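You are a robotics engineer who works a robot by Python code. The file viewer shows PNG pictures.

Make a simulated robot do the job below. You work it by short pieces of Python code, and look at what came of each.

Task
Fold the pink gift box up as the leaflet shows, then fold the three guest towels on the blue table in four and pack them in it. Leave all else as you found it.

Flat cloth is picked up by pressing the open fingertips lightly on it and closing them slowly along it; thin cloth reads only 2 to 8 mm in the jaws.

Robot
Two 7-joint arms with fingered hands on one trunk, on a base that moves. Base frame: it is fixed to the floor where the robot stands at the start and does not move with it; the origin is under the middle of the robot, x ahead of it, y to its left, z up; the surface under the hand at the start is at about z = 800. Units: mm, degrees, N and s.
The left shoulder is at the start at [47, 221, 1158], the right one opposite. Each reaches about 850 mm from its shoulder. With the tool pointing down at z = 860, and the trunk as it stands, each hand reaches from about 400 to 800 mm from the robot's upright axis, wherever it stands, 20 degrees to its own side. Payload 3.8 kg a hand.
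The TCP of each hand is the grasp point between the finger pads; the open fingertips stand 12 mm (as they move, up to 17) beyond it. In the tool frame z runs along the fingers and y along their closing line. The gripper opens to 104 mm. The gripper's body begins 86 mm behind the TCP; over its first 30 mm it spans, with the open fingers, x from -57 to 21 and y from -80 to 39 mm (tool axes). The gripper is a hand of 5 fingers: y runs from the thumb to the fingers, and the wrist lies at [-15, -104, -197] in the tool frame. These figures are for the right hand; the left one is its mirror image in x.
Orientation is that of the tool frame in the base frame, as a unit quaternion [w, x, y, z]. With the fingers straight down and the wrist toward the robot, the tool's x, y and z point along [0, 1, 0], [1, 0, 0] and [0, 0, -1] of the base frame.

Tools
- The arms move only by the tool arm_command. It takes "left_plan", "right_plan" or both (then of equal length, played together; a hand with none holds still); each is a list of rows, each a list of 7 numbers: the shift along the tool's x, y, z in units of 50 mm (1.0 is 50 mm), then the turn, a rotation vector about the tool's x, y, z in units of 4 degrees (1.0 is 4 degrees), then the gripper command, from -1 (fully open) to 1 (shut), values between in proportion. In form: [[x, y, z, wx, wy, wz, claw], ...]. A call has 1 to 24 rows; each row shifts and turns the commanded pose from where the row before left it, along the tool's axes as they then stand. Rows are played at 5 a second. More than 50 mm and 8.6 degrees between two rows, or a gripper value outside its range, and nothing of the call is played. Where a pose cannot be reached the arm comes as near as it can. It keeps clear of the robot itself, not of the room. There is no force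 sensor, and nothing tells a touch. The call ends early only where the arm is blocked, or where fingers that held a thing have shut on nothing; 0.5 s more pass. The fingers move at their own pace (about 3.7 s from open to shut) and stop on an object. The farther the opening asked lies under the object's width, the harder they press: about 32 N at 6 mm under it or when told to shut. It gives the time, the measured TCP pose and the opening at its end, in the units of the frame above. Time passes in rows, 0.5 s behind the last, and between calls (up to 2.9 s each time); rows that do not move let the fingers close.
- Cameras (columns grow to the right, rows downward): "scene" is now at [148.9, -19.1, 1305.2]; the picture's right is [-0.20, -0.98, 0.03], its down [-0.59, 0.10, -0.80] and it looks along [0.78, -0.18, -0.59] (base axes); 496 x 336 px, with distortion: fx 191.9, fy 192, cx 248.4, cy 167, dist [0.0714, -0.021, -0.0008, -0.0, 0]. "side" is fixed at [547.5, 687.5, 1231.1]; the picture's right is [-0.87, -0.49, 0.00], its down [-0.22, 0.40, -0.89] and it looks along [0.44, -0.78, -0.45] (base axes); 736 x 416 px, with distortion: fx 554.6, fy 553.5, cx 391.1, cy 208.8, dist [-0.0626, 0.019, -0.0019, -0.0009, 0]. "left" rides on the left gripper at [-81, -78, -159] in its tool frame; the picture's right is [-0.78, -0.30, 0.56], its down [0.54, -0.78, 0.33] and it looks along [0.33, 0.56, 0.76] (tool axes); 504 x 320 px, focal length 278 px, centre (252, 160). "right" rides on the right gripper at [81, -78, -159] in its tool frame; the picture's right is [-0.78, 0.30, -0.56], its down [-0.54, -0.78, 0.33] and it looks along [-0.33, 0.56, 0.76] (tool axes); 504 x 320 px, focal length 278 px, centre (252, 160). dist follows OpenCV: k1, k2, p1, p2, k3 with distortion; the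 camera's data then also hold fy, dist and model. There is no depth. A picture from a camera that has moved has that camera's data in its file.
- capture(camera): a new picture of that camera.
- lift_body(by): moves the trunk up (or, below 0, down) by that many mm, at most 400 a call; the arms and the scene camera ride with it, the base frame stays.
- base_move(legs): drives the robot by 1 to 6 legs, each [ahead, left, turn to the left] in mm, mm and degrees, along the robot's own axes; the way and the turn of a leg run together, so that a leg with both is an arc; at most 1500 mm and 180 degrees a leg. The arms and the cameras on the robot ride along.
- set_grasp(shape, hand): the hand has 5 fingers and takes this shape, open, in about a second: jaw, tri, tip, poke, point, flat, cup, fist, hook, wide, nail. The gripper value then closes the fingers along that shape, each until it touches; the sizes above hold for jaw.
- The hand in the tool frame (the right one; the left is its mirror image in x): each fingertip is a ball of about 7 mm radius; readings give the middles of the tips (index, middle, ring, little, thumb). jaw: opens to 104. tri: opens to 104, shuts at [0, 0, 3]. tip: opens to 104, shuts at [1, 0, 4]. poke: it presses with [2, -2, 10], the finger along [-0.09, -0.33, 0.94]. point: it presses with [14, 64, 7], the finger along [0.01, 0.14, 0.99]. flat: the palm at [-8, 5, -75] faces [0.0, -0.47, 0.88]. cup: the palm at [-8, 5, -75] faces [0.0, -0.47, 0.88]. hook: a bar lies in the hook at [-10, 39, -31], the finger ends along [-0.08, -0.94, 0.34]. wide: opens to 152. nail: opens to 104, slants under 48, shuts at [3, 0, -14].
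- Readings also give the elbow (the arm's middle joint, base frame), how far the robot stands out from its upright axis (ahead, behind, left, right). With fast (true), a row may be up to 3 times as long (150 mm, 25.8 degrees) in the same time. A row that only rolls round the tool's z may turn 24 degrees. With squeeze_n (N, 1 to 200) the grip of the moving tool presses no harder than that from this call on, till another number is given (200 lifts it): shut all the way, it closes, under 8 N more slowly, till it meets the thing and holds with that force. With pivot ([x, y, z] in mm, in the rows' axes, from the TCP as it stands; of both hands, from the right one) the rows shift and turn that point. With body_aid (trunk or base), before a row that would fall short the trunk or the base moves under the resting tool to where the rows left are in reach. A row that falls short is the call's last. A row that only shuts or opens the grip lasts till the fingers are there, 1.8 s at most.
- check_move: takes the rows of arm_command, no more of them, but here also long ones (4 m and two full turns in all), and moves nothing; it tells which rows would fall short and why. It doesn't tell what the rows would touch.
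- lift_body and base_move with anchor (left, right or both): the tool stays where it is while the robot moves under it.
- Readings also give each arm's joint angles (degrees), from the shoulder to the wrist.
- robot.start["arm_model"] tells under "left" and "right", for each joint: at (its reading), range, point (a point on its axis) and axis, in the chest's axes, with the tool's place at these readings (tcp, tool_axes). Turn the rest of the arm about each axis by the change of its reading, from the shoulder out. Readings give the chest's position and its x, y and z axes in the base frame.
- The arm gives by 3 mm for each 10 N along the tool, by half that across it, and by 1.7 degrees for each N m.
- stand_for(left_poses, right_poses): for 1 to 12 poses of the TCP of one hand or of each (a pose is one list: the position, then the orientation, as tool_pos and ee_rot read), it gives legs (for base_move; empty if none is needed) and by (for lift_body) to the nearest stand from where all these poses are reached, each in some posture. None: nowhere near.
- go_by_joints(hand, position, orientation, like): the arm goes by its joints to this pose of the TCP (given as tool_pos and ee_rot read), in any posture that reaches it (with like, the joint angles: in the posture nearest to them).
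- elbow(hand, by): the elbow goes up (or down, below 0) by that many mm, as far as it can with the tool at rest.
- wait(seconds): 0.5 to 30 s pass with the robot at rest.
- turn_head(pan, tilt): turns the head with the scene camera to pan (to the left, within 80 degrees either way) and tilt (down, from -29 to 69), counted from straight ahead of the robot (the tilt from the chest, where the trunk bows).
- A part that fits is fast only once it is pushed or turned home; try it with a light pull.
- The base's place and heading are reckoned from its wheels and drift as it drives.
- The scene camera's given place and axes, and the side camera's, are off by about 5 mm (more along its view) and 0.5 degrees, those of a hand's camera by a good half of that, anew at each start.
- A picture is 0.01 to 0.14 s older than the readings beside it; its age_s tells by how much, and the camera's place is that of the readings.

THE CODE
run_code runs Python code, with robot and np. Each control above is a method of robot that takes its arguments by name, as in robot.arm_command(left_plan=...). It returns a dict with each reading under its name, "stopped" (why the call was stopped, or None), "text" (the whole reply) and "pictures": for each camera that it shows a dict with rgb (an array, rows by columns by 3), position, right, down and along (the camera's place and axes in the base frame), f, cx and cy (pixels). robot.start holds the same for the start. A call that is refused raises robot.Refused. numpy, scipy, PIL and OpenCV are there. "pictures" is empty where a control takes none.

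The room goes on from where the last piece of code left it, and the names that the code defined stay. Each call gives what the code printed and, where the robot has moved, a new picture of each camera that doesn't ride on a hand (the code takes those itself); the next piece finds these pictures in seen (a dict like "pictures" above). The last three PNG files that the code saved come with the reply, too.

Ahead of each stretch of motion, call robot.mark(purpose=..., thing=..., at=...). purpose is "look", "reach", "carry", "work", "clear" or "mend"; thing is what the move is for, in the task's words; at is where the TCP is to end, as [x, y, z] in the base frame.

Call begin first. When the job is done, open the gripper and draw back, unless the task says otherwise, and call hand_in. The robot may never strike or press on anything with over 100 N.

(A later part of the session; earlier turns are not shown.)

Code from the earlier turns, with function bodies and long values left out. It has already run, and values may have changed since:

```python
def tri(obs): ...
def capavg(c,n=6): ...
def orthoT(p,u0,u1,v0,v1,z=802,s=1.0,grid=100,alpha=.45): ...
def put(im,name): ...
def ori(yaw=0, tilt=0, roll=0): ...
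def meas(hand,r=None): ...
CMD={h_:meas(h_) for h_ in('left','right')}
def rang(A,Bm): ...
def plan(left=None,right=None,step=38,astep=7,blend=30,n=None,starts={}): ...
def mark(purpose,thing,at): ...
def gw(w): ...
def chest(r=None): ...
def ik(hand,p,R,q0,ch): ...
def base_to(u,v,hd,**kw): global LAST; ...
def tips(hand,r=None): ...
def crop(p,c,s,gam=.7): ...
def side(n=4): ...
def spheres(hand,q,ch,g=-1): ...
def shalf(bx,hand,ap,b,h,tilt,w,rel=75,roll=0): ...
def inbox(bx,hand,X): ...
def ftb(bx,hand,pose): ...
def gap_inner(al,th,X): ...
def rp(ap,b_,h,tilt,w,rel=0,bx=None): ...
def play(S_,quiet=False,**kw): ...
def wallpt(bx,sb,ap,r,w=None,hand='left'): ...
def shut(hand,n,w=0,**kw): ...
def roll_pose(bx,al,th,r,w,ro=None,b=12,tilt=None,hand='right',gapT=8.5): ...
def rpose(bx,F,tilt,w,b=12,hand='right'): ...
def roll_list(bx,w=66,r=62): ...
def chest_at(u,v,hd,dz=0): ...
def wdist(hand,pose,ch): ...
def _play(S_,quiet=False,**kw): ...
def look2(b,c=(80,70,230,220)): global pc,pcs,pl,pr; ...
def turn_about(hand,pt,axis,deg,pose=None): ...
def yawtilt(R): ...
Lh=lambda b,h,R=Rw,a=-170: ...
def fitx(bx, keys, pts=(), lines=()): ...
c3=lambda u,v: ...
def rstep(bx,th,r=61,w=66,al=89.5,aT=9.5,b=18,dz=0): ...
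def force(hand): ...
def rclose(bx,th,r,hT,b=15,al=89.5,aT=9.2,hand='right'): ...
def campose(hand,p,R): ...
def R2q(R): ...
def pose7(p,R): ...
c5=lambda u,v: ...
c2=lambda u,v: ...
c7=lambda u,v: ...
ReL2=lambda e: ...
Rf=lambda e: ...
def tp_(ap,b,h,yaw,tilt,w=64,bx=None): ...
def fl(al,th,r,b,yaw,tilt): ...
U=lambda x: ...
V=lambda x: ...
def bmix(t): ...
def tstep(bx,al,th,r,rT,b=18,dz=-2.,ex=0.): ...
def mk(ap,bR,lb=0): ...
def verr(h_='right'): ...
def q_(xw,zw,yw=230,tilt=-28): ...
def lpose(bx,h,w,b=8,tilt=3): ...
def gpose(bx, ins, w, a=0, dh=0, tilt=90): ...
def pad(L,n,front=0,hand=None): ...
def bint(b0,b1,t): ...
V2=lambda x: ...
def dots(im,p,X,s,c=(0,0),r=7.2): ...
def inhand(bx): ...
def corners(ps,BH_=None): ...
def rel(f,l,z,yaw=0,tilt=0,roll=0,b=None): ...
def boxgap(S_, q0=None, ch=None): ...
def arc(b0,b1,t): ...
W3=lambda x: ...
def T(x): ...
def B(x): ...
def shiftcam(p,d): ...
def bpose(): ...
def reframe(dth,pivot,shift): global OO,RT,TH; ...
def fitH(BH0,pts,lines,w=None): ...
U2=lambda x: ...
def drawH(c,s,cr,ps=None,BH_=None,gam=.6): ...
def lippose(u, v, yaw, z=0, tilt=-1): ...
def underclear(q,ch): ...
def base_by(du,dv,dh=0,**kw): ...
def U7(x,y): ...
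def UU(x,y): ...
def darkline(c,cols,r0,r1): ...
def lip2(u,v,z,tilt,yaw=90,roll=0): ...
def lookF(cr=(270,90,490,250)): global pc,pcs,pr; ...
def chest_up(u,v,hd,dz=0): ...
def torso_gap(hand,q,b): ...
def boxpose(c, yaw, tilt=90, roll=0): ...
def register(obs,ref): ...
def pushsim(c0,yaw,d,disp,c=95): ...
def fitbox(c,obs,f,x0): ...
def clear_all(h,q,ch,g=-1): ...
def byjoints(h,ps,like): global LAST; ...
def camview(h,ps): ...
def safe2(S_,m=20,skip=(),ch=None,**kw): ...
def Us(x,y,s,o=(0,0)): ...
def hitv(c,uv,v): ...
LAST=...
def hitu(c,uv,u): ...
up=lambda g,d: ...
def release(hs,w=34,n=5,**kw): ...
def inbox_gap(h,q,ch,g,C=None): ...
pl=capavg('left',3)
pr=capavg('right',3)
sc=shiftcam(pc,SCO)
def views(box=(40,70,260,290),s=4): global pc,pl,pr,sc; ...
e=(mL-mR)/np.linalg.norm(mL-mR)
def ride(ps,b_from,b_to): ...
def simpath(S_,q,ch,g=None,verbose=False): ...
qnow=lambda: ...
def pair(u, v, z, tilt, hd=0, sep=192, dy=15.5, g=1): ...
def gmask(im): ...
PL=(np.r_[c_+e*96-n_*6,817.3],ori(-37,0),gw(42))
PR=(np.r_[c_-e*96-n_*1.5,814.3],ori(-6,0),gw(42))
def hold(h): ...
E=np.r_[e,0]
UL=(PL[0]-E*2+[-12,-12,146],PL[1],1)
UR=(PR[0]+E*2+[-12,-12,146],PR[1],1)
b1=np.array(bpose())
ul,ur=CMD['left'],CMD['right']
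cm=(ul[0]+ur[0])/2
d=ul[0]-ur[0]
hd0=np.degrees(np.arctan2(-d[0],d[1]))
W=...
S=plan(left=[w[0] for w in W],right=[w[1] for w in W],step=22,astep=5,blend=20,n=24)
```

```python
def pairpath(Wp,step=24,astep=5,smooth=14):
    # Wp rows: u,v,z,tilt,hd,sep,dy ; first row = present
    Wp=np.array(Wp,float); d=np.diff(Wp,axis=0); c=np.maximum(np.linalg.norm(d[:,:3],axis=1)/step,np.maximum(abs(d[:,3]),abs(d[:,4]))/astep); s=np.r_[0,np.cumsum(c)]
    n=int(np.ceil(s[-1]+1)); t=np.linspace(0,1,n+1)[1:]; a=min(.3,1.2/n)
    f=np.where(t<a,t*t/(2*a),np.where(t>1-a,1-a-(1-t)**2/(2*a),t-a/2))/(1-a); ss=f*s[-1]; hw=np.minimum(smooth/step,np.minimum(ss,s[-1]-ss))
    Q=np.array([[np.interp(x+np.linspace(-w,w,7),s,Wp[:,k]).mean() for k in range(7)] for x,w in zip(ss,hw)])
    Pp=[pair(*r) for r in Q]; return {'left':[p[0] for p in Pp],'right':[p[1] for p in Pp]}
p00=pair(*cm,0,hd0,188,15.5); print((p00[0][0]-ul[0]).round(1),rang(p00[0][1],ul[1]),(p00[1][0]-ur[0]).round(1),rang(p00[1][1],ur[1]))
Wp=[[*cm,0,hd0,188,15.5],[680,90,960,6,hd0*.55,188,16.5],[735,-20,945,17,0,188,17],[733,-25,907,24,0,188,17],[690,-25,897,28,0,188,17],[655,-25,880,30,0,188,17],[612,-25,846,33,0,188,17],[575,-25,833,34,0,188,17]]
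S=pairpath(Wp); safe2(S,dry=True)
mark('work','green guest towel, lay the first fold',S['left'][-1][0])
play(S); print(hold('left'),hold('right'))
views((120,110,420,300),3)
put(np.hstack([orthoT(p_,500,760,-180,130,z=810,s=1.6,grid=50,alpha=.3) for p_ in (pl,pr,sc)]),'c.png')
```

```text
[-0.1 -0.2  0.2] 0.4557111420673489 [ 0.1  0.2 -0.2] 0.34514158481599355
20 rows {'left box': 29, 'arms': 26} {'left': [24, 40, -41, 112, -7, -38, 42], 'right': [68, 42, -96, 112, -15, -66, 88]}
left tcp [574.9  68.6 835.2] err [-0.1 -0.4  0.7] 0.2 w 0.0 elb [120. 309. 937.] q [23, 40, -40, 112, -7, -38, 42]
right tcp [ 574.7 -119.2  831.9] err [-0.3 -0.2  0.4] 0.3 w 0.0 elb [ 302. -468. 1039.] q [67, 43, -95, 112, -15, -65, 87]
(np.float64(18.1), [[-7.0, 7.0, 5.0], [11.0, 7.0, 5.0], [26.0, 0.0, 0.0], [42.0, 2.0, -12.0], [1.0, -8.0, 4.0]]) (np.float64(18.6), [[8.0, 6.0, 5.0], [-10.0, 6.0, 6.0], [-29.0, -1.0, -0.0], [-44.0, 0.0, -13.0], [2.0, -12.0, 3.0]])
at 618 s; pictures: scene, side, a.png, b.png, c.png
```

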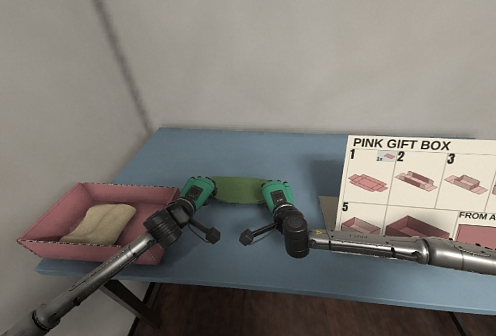

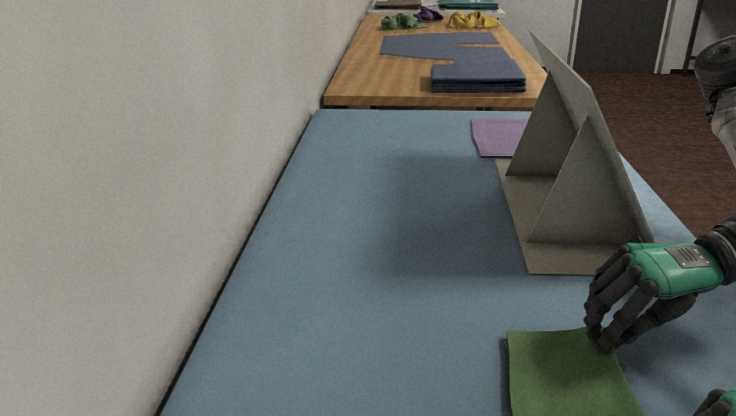

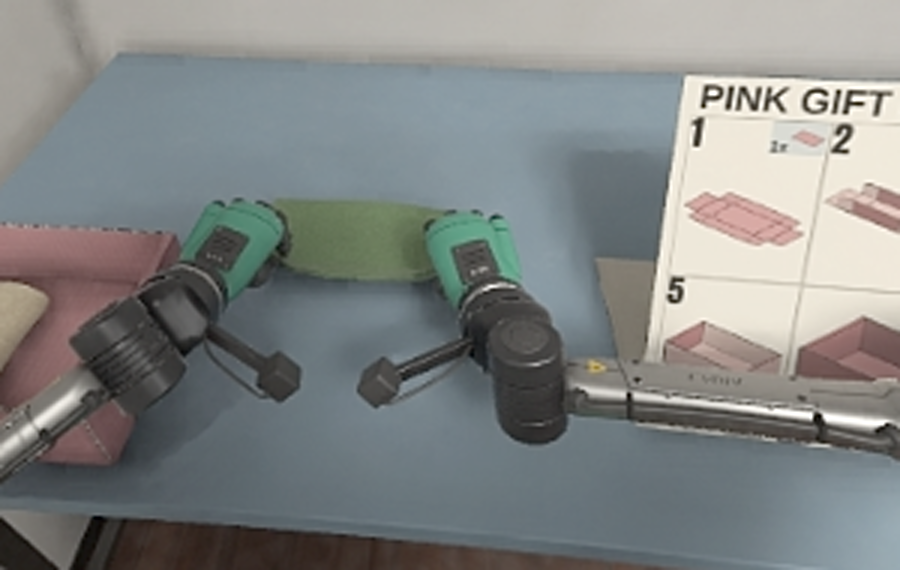

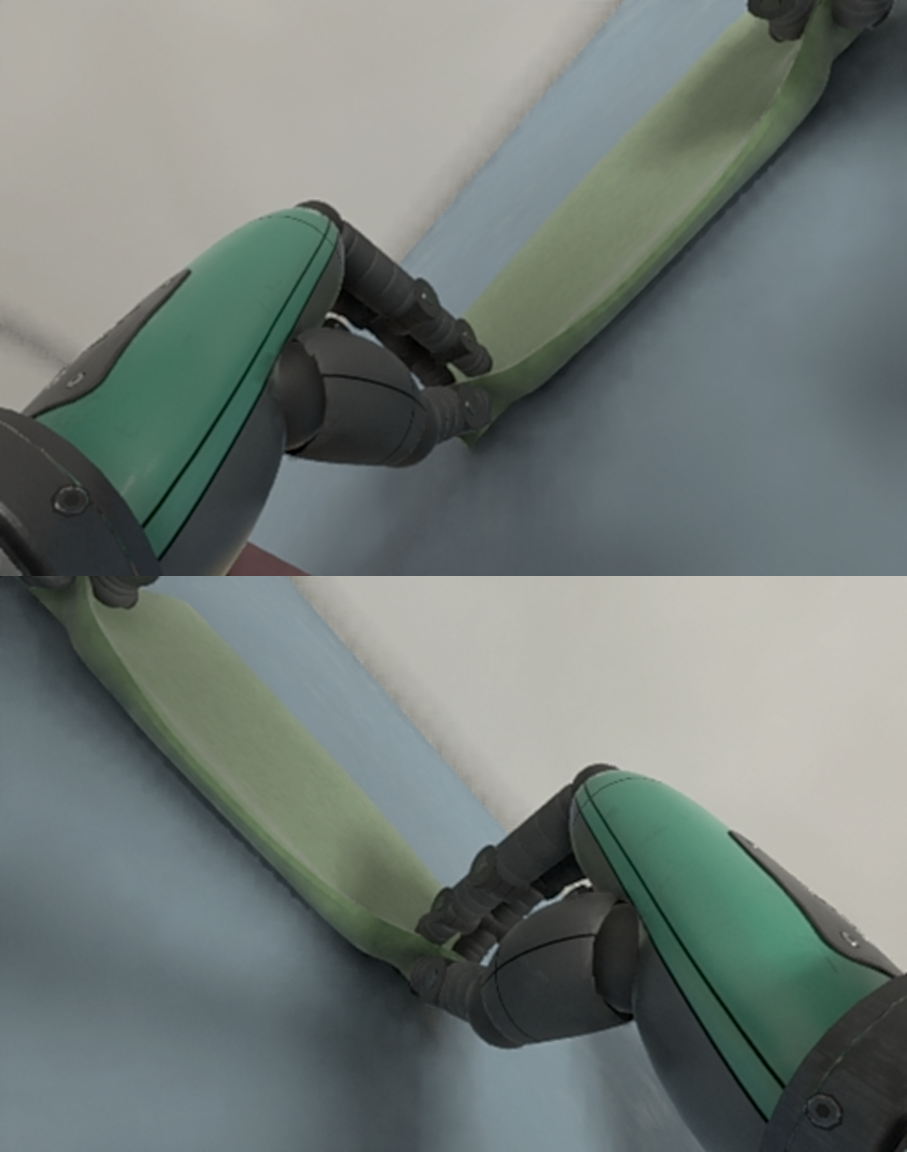

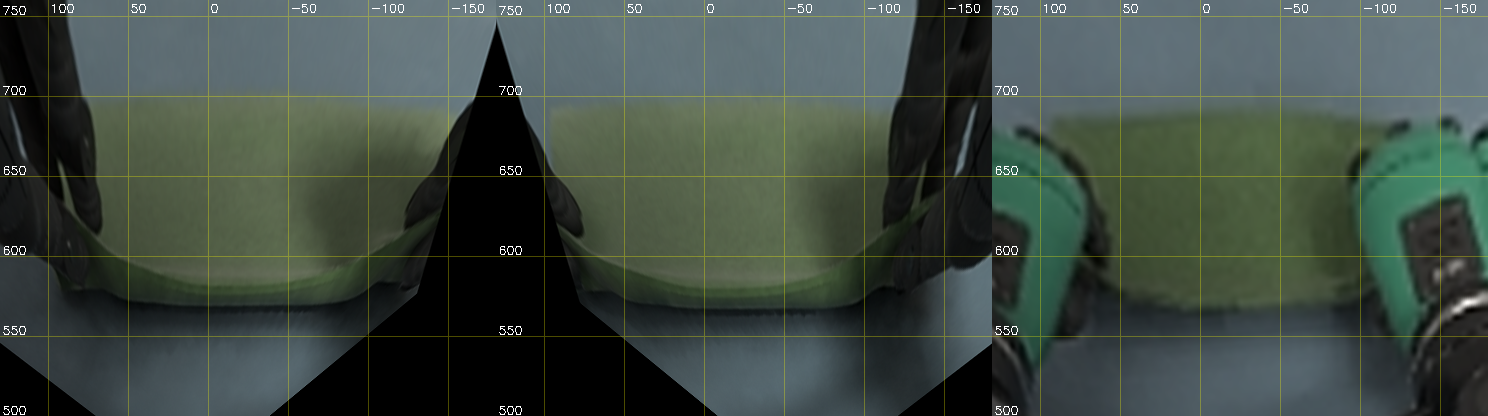

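```python
put(crop(side(6),(480,300,680,416),6),'d.png')
ul,ur=CMD['left'],CMD['right']
mark('clear','green guest towel',[560,-170,990])
S={}
for h,c in (('left',ul),('right',ur)):
    p_=c[0]+[-3,0,-6]; R_=c[1]
    S[h]=[(p_,R_,1)]+[(p_+R_[:,1]*15*k,R_,gw(34)) for k in (.1,.4,.75,1,1)]
st={h:S[h][-1] for h in S}
S2=plan(left=[(st['left'][0]+[-28,0,10],st['left'][1]),([548,62,895],ori(-30,22),gw(50)),([600,-5,925],ori(-75,4),gw(66))],right=[(st['right'][0]+[-28,0,10],st['right'][1]),([545,-130,905],ori(17,28)),([545,-185,1000],ori(15,12),gw(42))],starts=st,step=26,blend=15)
for h in S: S[h]+=S2[h]
safe2(S,dry=True,m=20)
X,nm=spheres('left',ik('left',S['left'][0][0],S['left'][0][1],qnow()['left'],chest())[0],chest(),1); print((X[:,2]-X[:,3]).min(),tips('left'),tips('right'))
```

```text
18 rows {'left box': 26, 'right stand': 53, 'arms': 22} {'left': [75, 27, -61, 72, 93, -70, -45], 'right': [91, 61, -81, 127, 47, -68, 62]}
815.1002528655132 [[581.8  59.5 833.6]
 [585.6  77.2 836.5]
 [581.5  93.6 839.6]
 [580.5 108.3 852.9]
 [570.9  72.4 827.3]] [[ 580.1 -110.2  829.4]
 [ 585.2 -127.2  831.4]
 [ 580.9 -147.1  836.3]
 [ 578.3 -160.9  849.9]
 [ 566.7 -121.2  822.7]]
at 618 s; pictures: d.png
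```

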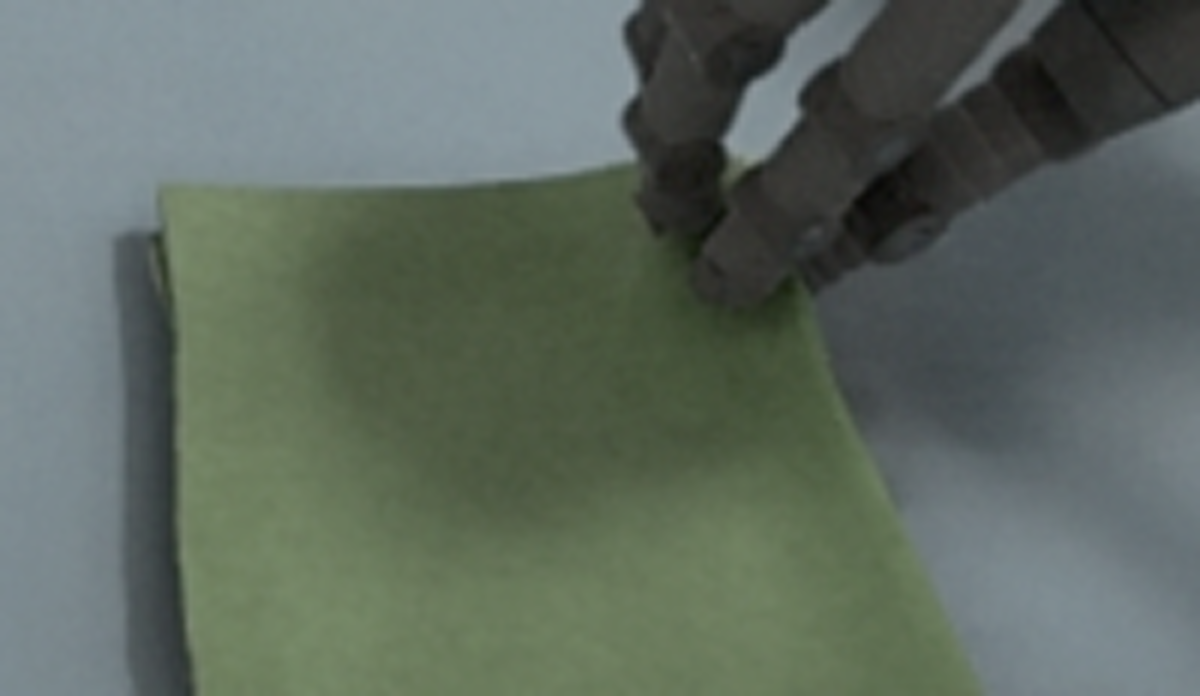

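```python
play(S)
views((120,110,420,300),3)
put(np.hstack([orthoT(p_,500,760,-180,130,z=z_,s=1.6,grid=50,alpha=.3) for p_,z_ in ((pl,813),(side(4),808),(sc,810))]),'c.png')
```

```text
left tcp [599.3  -5.7 925.9] err [-0.7 -0.7  0.9] 0.4 w 65.3 elb [ 295.  259. 1063.] q [74, 26, -58, 72, 91, -72, -45]
right tcp [ 543.3 -185.8  999.9] err [-1.7 -0.8 -0.1] 0.3 w 41.3 elb [ 272. -536. 1145.] q [91, 61, -81, 127, 47, -68, 62]
at 622 s; pictures: scene, side, a.png, b.png, c.png
```

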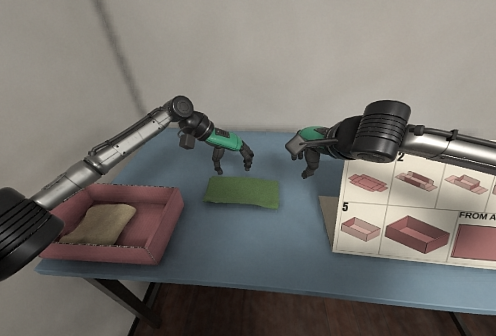

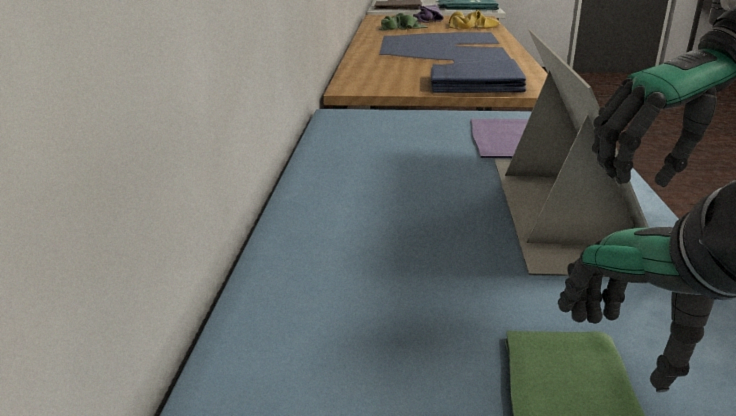

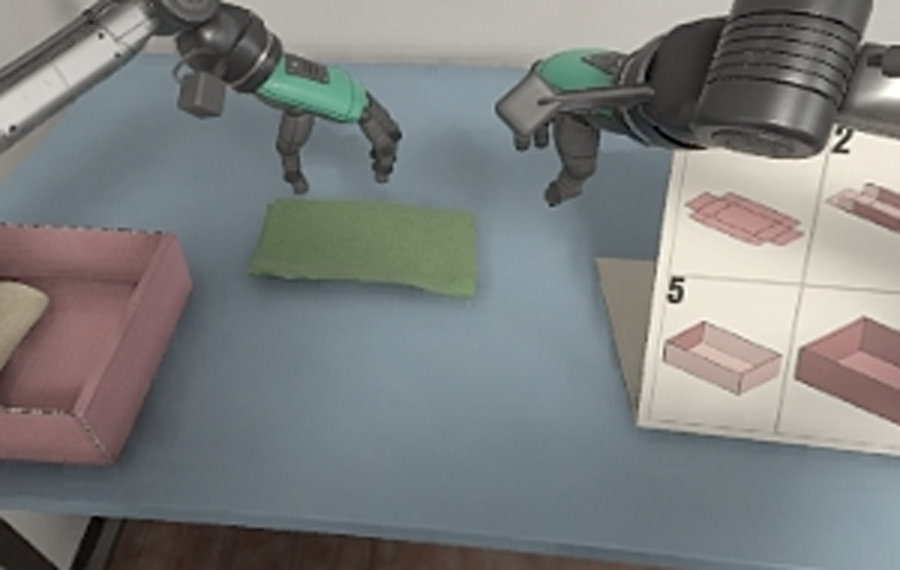

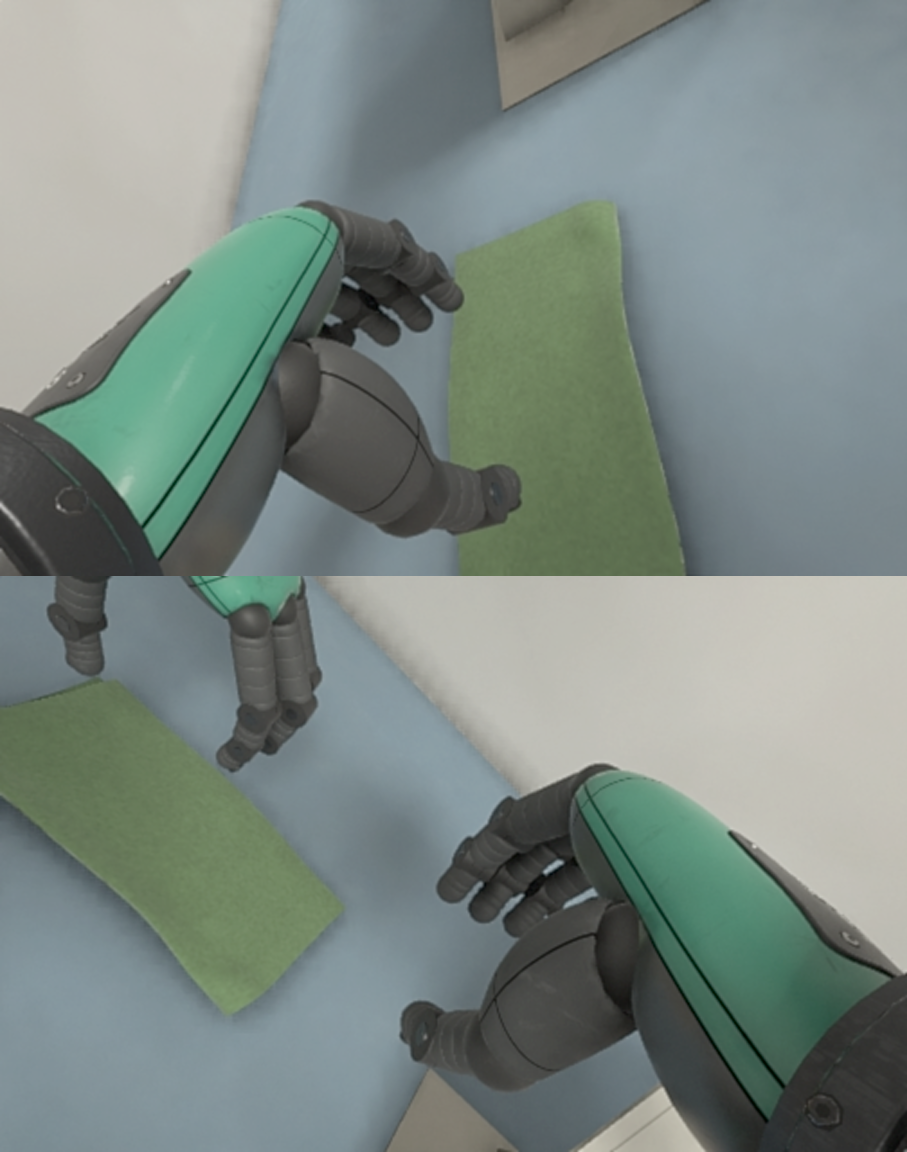

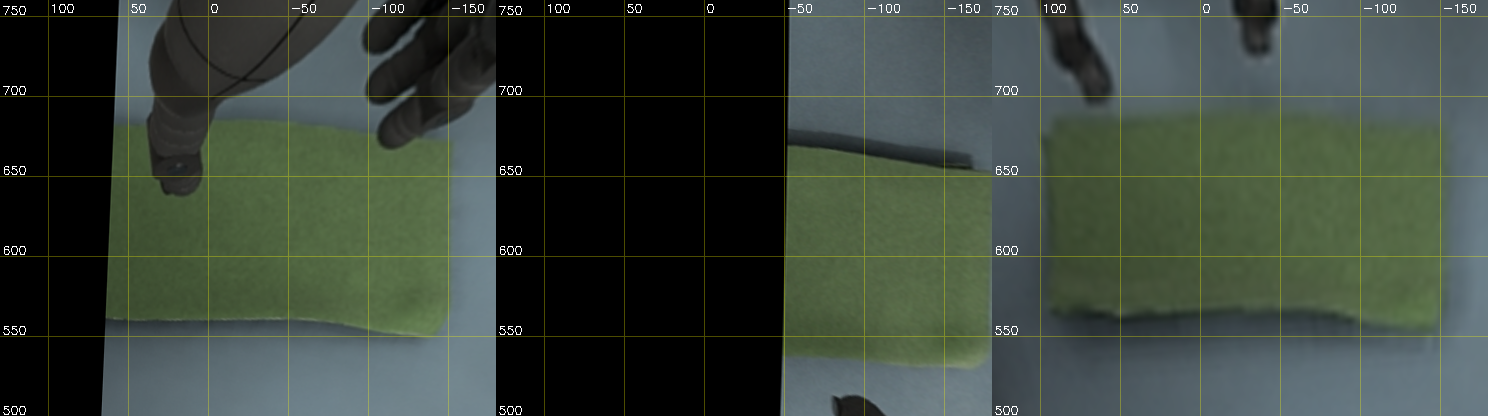

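```python
P2=(np.array([609,-28,820.]),ori(-92,0),gw(66))
mark('reach','green guest towel, middle of the strip',P2[0])
S=plan(left=[up(P2,35),up(P2,10)],step=24,blend=12); S['left']+=[up(P2,4),P2]
safe2(S)
mark('work','green guest towel, second fold',P2[0]+[0,0,150])
play({'left':[(P2[0],P2[1],1)]*2},squeeze_n=12); print(hold('left'))
views((120,110,420,300),3)
```

```text
8 rows {} {'left': [73, 10, -62, 43, 93, -75, -75]}
left tcp [608.9 -28.8 822. ] err [-0.1 -0.8  2. ] 0.2 w 65.3 elb [ 317.  178. 1049.] q [73, 10, -61, 43, 92, -76, -75]
right tcp [ 543.4 -185.4 1000.3] err [-1.6 -0.4  0.3] 0.3 w 41.3 elb [ 273. -536. 1145.] q [91, 61, -81, 127, 47, -68, 63]
left tcp [609.3 -28.7 822.7] err [ 0.3 -0.7  2.7] 0.1 w 3.2 elb [ 317.  179. 1050.] q [73, 10, -61, 43, 92, -76, -75]
right tcp [ 543.6 -185.5 1000. ] err [-1.4 -0.5  0. ] 0.3 w 41.3 elb [ 273. -536. 1145.] q [91, 61, -81, 127, 47, -68, 62]
(np.float64(23.2), [[-5.0, 5.0, 4.0], [11.0, 4.0, 4.0], [28.0, -0.0, -0.0], [43.0, 43.0, -12.0], [0.0, -17.0, 3.0]])
at 628 s; pictures: scene, side, a.png, b.png
```

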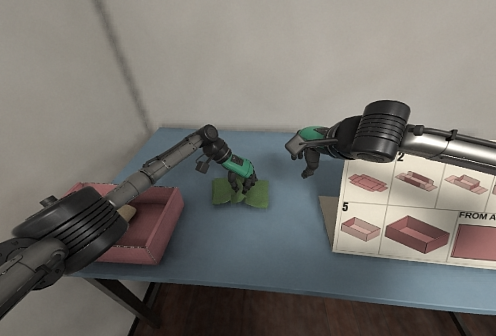

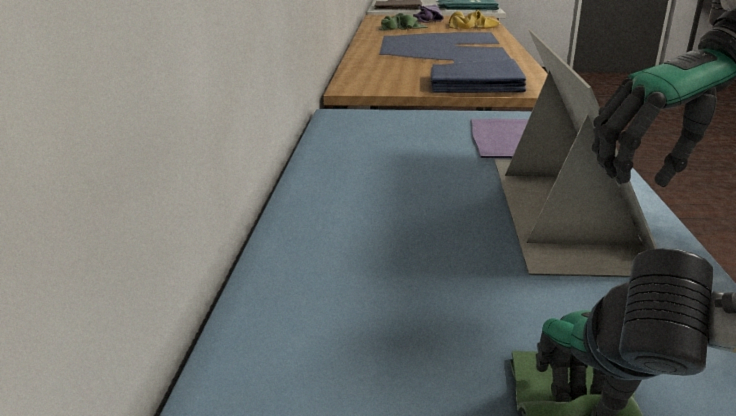

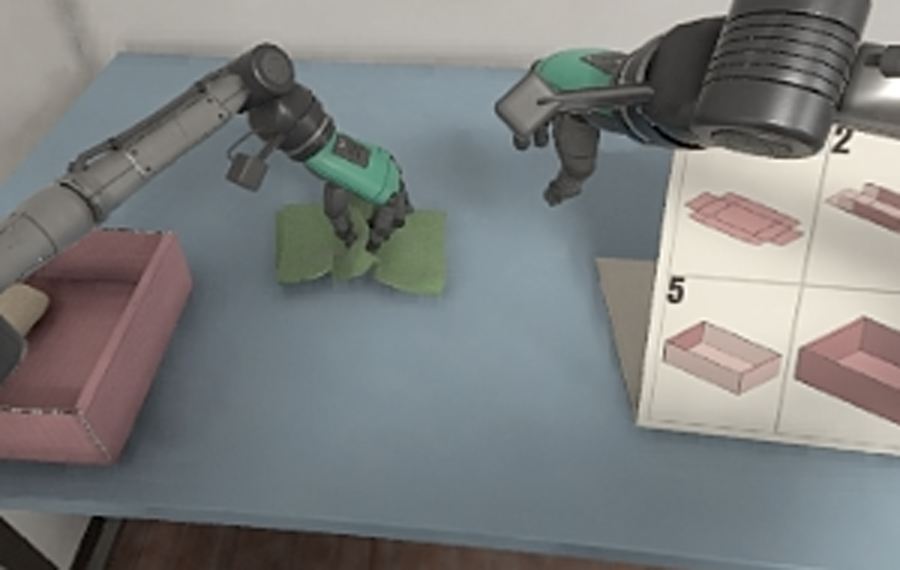

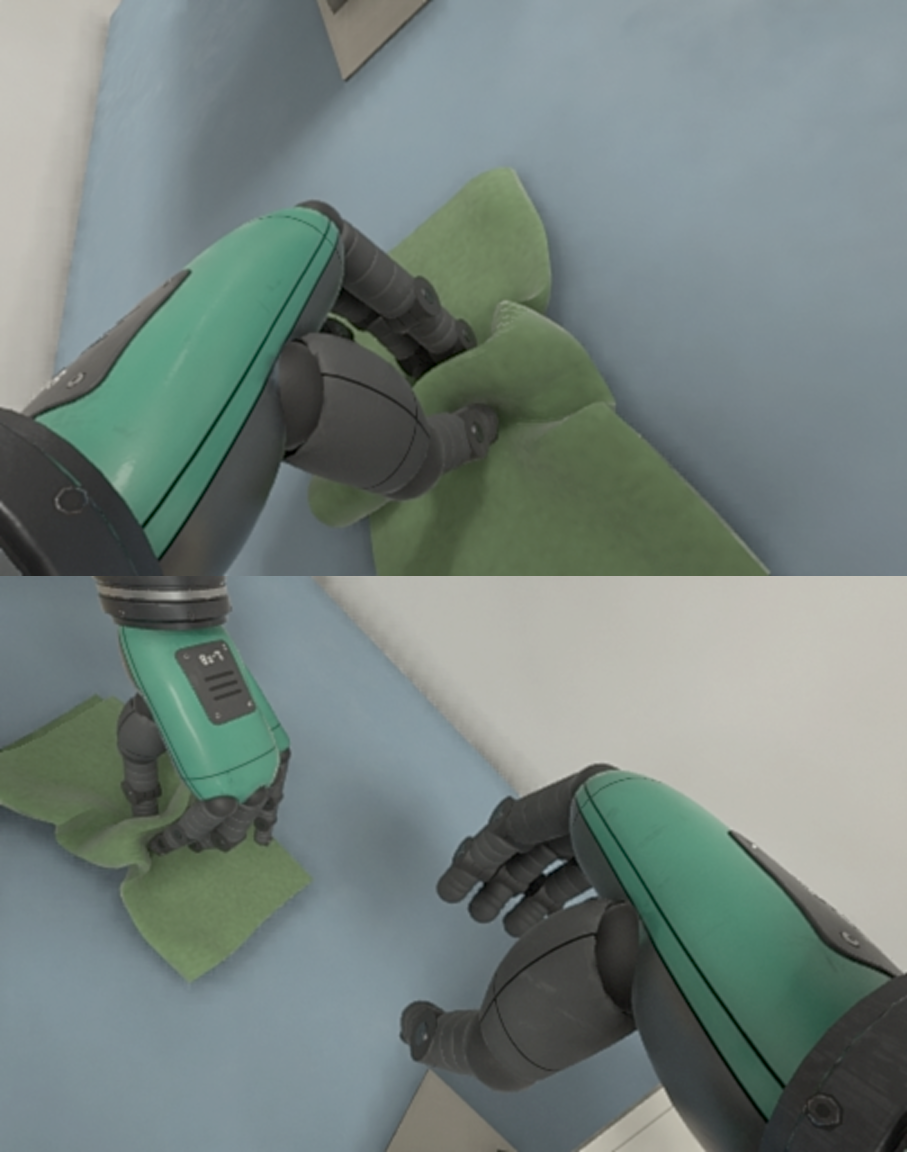

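```python
mark('carry','green guest towel to the pink gift box',[535,75,1020])
S=plan(left=[([609,-28,870],ori(-92,0)),([595,-20,975],ori(-91,-4)),([535,75,1025],ori(-90,-14))],step=26,astep=6,blend=40)
safe2(S); print(hold('left'))
views((10,80,310,290),3)
put(orthoT(sc,300,700,50,520,z=886,s=2,grid=50),'c.png')
```

```text
12 rows {} {'left': [85, 33, -58, 81, 94, -98, -48]}
left tcp [ 535.1   74.4 1025.4] err [ 0.1 -0.6  0.4] 0.4 w 2.7 elb [ 289.  294. 1124.] q [86, 34, -60, 82, 95, -97, -47]
right tcp [ 543.8 -185.5  999.9] err [-1.2 -0.5 -0.1] 0.3 w 41.3 elb [ 273. -536. 1145.] q [91, 61, -81, 127, 47, -68, 62]
(np.float64(22.0), [[-6.0, 4.0, 3.0], [11.0, 4.0, 4.0], [28.0, -0.0, -0.0], [43.0, 43.0, -12.0], [1.0, -17.0, 3.0]])
at 631 s; pictures: scene, side, a.png, b.png, c.png
```

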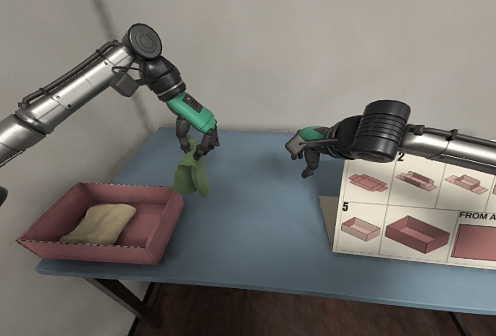

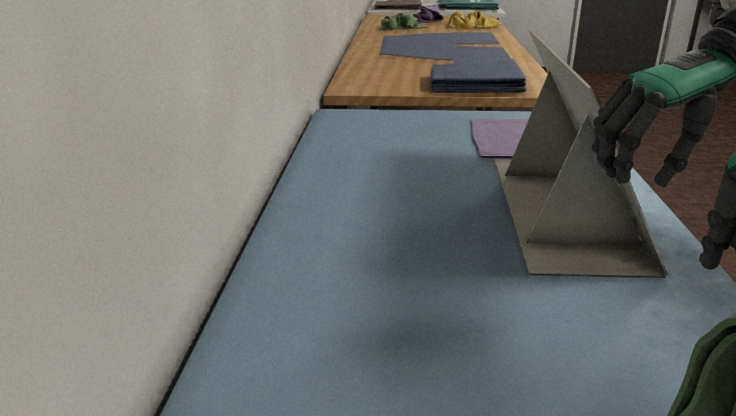

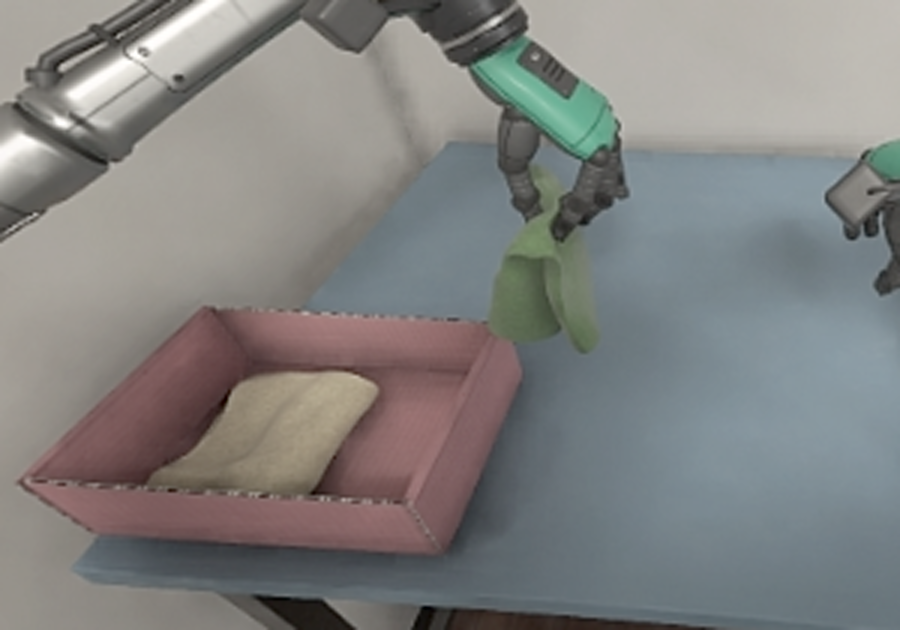

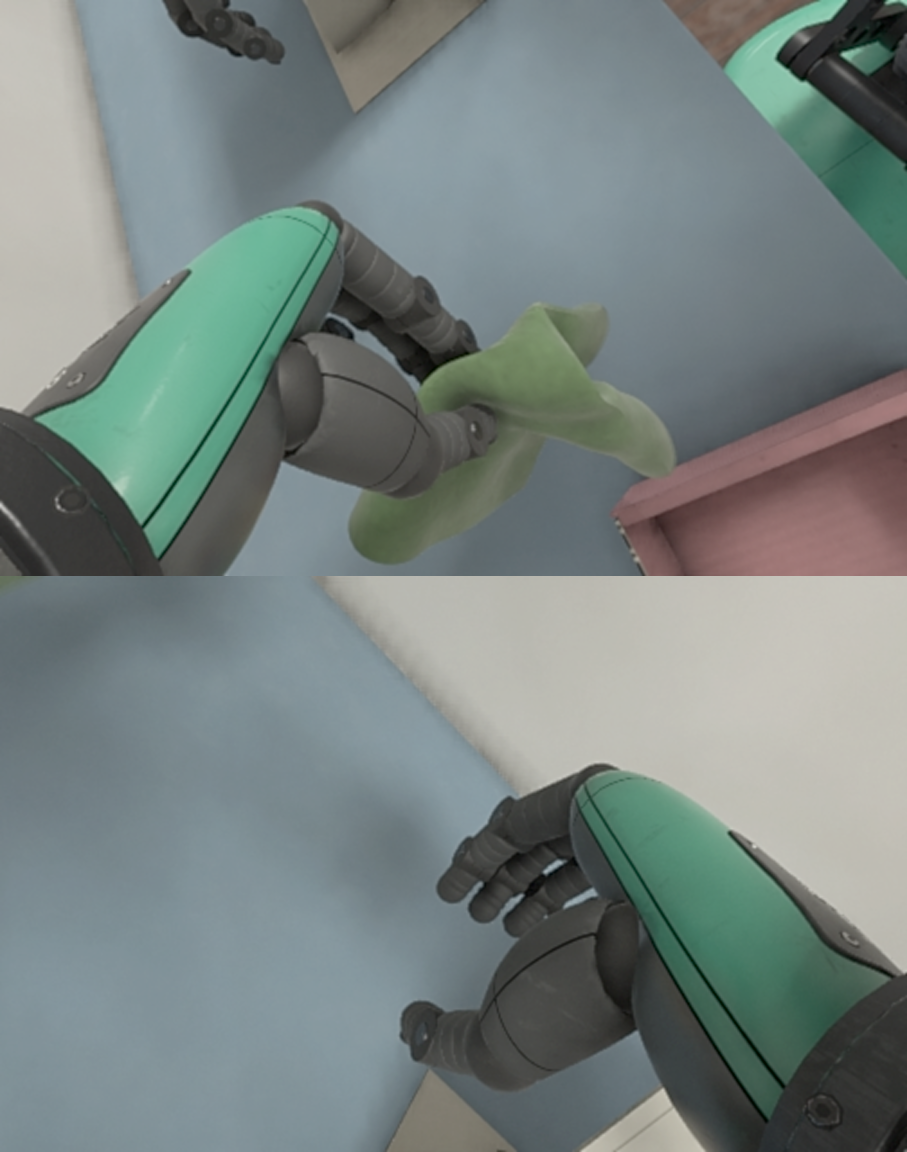

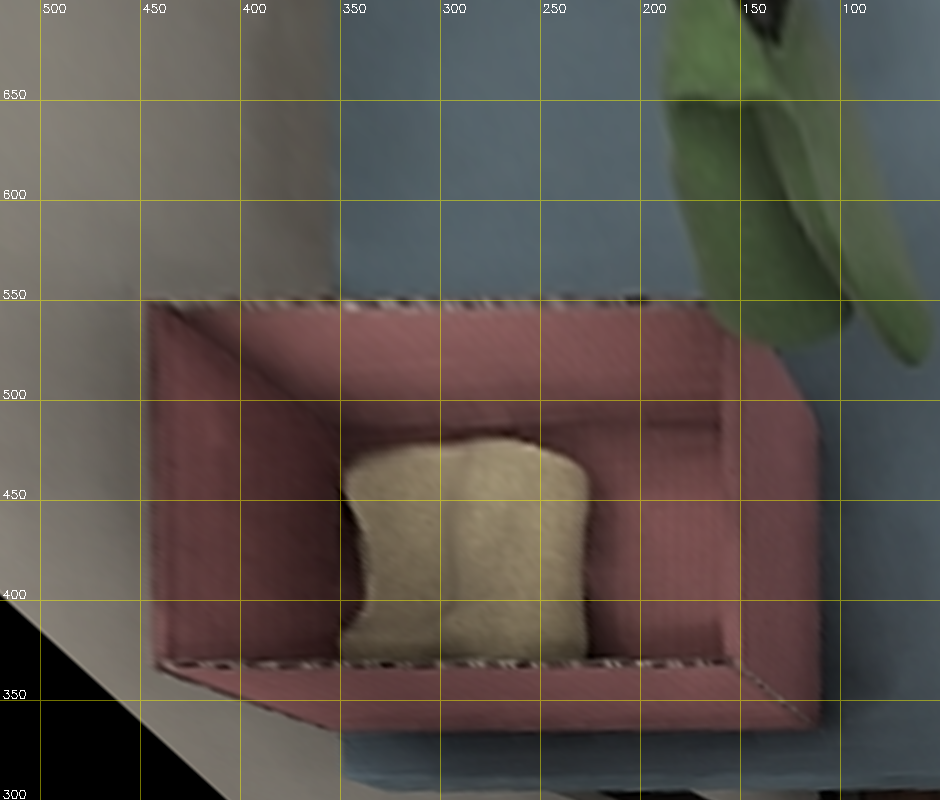

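```python
BOXC=np.array([458.,298,843]); p_=meas('left')[0]
for nm,a,b in (('-v leg near end',(588,349),(600,312)),('+v leg near end',(503,337),(664,470)),('ridge near -v',(553,257),(541,308))):
    X,e_=tri([(sc,Us(*a,3,(10,80))),(pl,Us(*b,1.8))]); print(nm,(T(X)-p_).round(),e_)
put(crop(capavg('scene',10),(160,120,235,205),11),'a.png')
def handpts(h,ps,r=None):
    t=np.array((r or LAST)[h+'_fingertips']); return ps[0]+t@ps[1].T
for ps in [([449,240,850],ori(-90,-38)),([449,230,870],ori(-90,-38)),([449,220,885],ori(-90,-38)),([449,215,900],ori(-90,-38)),([449,245,850],ori(-90,-20)),([449,235,880],ori(-90,-30))]:
    q,er=ik('left',np.array(ps[0],float),ps[1],[70,45,-60,95,75,-98,-50],chest()); print(ps[0],inbox_gap('left',q,chest(),1),handpts('left',(np.array(ps[0]),ps[1]))[3].round())
```

```text
-v leg near end [ -40.  -20. -111.] [5.2, 5.2]
+v leg near end [ -24.   65. -120.] [6.8, 6.8]
ridge near -v [-38. -11.  -8.] [2.3, 2.3]
[449, 240, 850] (9, 'knuck') [492. 199. 833.]
[449, 230, 870] (7, 'fing') [492. 189. 853.]
[449, 220, 885] (8, 'fing') [492. 179. 868.]
[449, 215, 900] (18, 'fing') [492. 174. 883.]
[449, 245, 850] (31, 'fing') [492. 201. 846.]
[449, 235, 880] (24, 'fing') [492. 192. 869.]
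at 632 s; pictures: a.png
```

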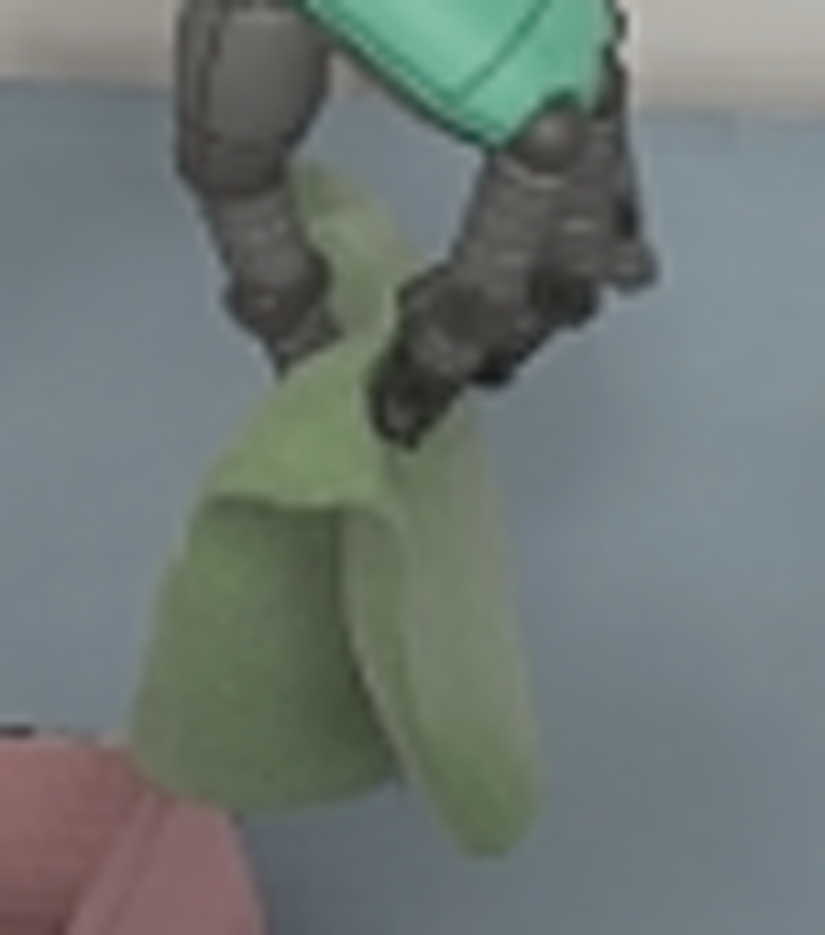

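```python
mark('carry','green guest towel into the pink gift box',[449,258,905])
S=plan(left=[([460,195,1025],ori(-90,-22)),([449,305,995],ori(-90,-33)),([449,325,952],ori(-90,-38)),([449,290,932],ori(-90,-38)),([449,258,905],ori(-90,-36))],step=22,astep=5,blend=22)
safe2(S,skip=('box',)); print(hold('left'))
views((10,130,220,290),4.3)
```

```text
19 rows {'left box': 4, 'left wall': 54} {'left': [73, 62, -65, 104, 80, -94, -55]}
left tcp [448.5 257.1 904.9] err [-0.5 -0.9 -0.1] 0.4 w 2.0 elb [ 177.  389. 1102.] q [72, 62, -65, 105, 80, -94, -55]
right tcp [ 543.8 -185.3 1000.1] err [-1.2 -0.3  0.1] 0.3 w 41.3 elb [ 273. -536. 1145.] q [91, 61, -81, 127, 47, -68, 63]
(np.float64(20.9), [[-6.0, 3.0, 4.0], [12.0, 3.0, 4.0], [27.0, -1.0, -1.0], [43.0, 43.0, -12.0], [1.0, -17.0, 3.0]])
at 636 s; pictures: scene, side, a.png, b.png
```

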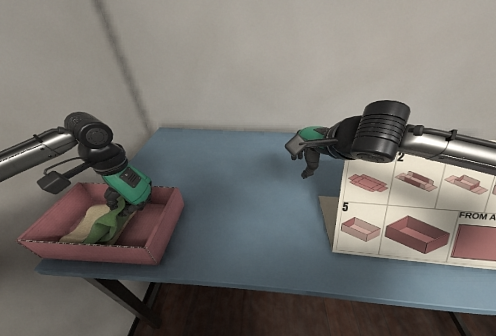

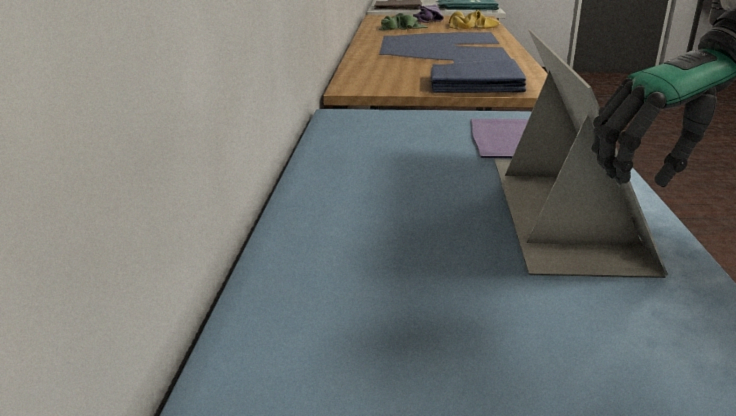

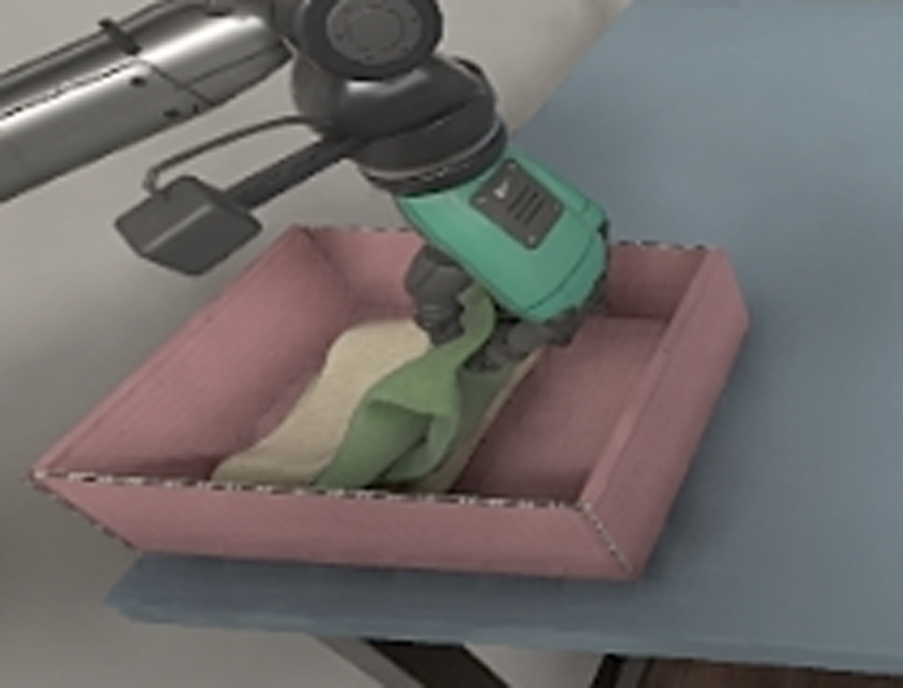

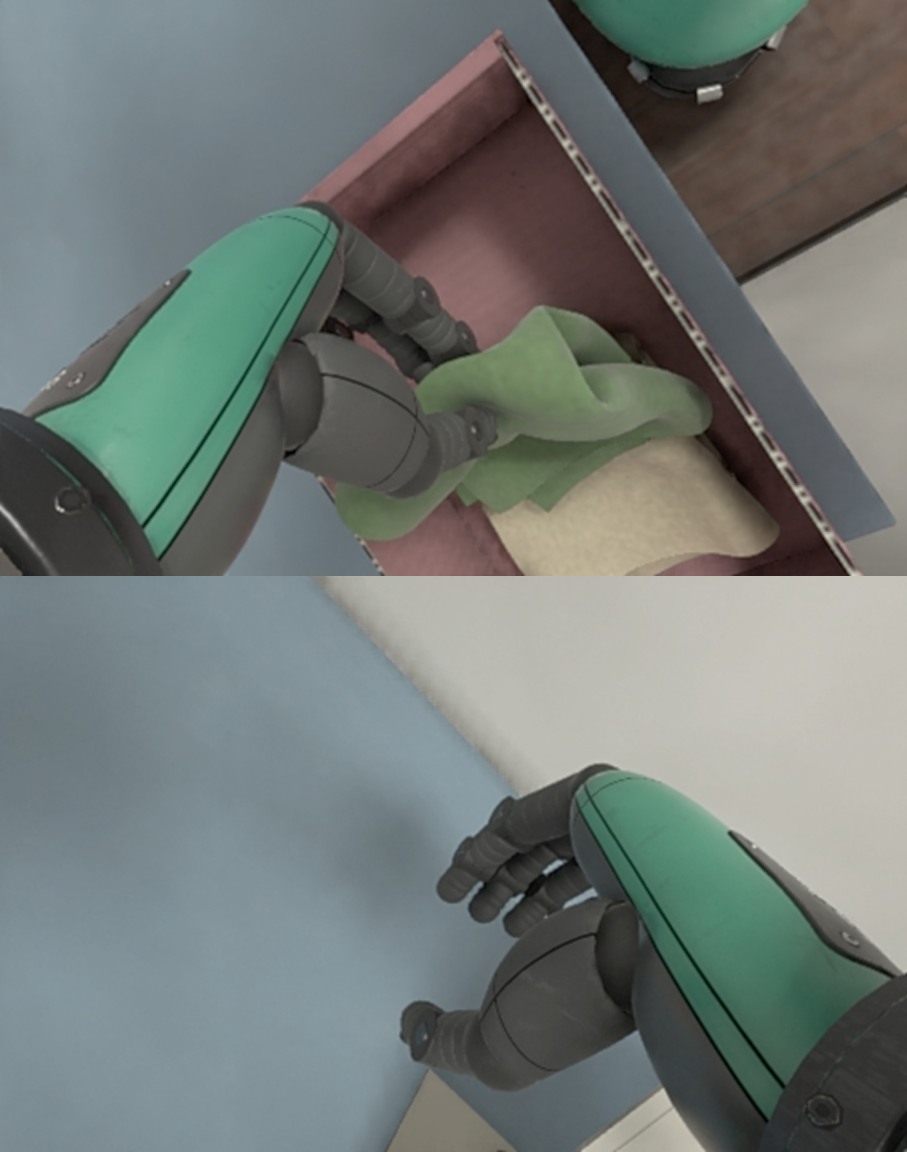

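```python
q0=qnow()['left']
for v_,z_,t_ in [(215,915,-36),(222,905,-36),(228,895,-30),(222,895,-20),(232,885,-25),(240,875,-25),(232,875,-12),(245,860,-20),(235,860,-5),(245,845,-10),(250,845,-20)]:
    q,er=ik('left',np.array([453.,v_,z_]),ori(-90,t_),q0,chest()); print(v_,z_,t_,inbox_gap('left',q,chest(),1),inbox_gap('left',q,chest(),gw(68)),clear_all('left',q,chest(),1)['wall'])
put(orthoT(pl,340,580,150,470,z=840,s=2.5,grid=50,alpha=.3),'c.png')
```

```text
215 915 -36 (34, 'fing') (11, 'fing') 80
222 905 -36 (27, 'fing') (10, 'fing') 78
228 895 -30 (27, 'fing') (12, 'fing') 70
222 895 -20 (32, 'fing') (11, 'fing') 63
232 885 -25 (28, 'fing') (11, 'fing') 65
240 875 -25 (30, 'fing') (13, 'fing') 64
232 875 -12 (33, 'fing') (17, 'fing') 58
245 860 -20 (34, 'fing') (17, 'fing') 60
235 860 -5 (36, 'fing') (20, 'fing') 56
245 845 -10 (40, 'fing') (23, 'fing') 58
250 845 -20 (35, 'fing') (19, 'fing') 61
at 636 s; pictures: c.png
```

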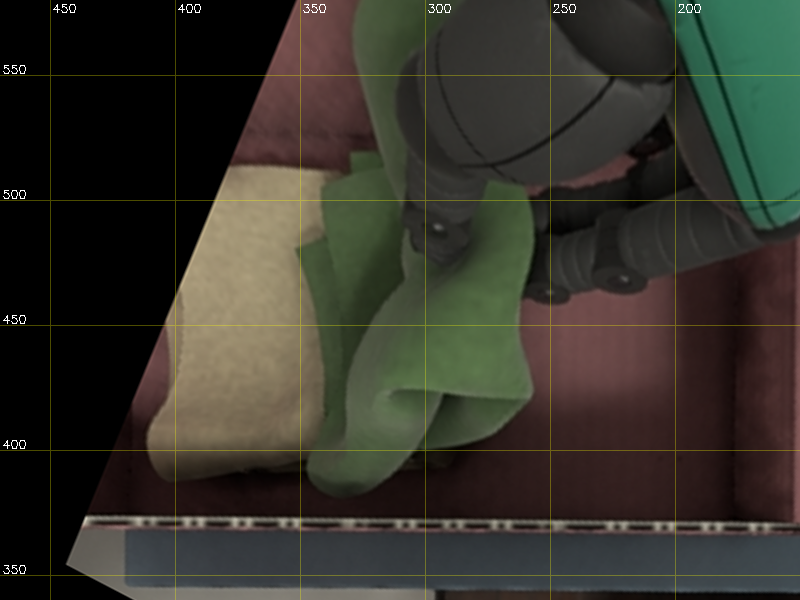

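```python
mark('carry','green guest towel into the pink gift box',[456,232,866])
R=ori(-90,-14); p0=np.array([456,232,866.]); p1=p0-R[:,1]*9
S1=plan(left=[([454,232,895],ori(-90,-28)),(p0,R)],step=15,astep=5,blend=10)
S1b=[(p0+(p1-p0)*k,R,gw(32)) for k in (.15,.5,.85,1,1)]
S2=plan(left=[(p1+[0,-8,30],R),([458,210,925],ori(-90,-14)),([475,170,985],ori(-78,-12))],step=18,astep=6,blend=12,starts={'left':(p1,R,gw(32))})
qq=qnow()['left']; g_=[]
for s in S1['left']+S1b+S2['left']:
    qq,er=ik('left',s[0],s[1],qq,chest()); g_.append(inbox_gap('left',qq,chest(),gw(68))[0])
print(g_); assert min(g_)>=9
safe2(S1,skip=('box',))
views((10,130,220,290),4.3)
```

```text
[29, 19, 14, 12, 11, 11, 13, 16, 19, 20, 20, 22, 23, 20, 18, 28, 42, 57, 70, 77]
6 rows {'left box': -8} {'left': [64, 64, -61, 97, 97, -81, -68]}
left tcp [455.9 232.1 865.6] err [-0.1  0.1 -0.4] 0.4 w 0.5 elb [ 159.  393. 1087.] q [63, 64, -60, 97, 97, -81, -68]
right tcp [ 543.8 -185.3 1000.1] err [-1.2 -0.3  0.1] 0.3 w 41.3 elb [ 273. -536. 1145.] q [91, 61, -81, 127, 47, -68, 63]
at 638 s; pictures: scene, side, a.png, b.png
```

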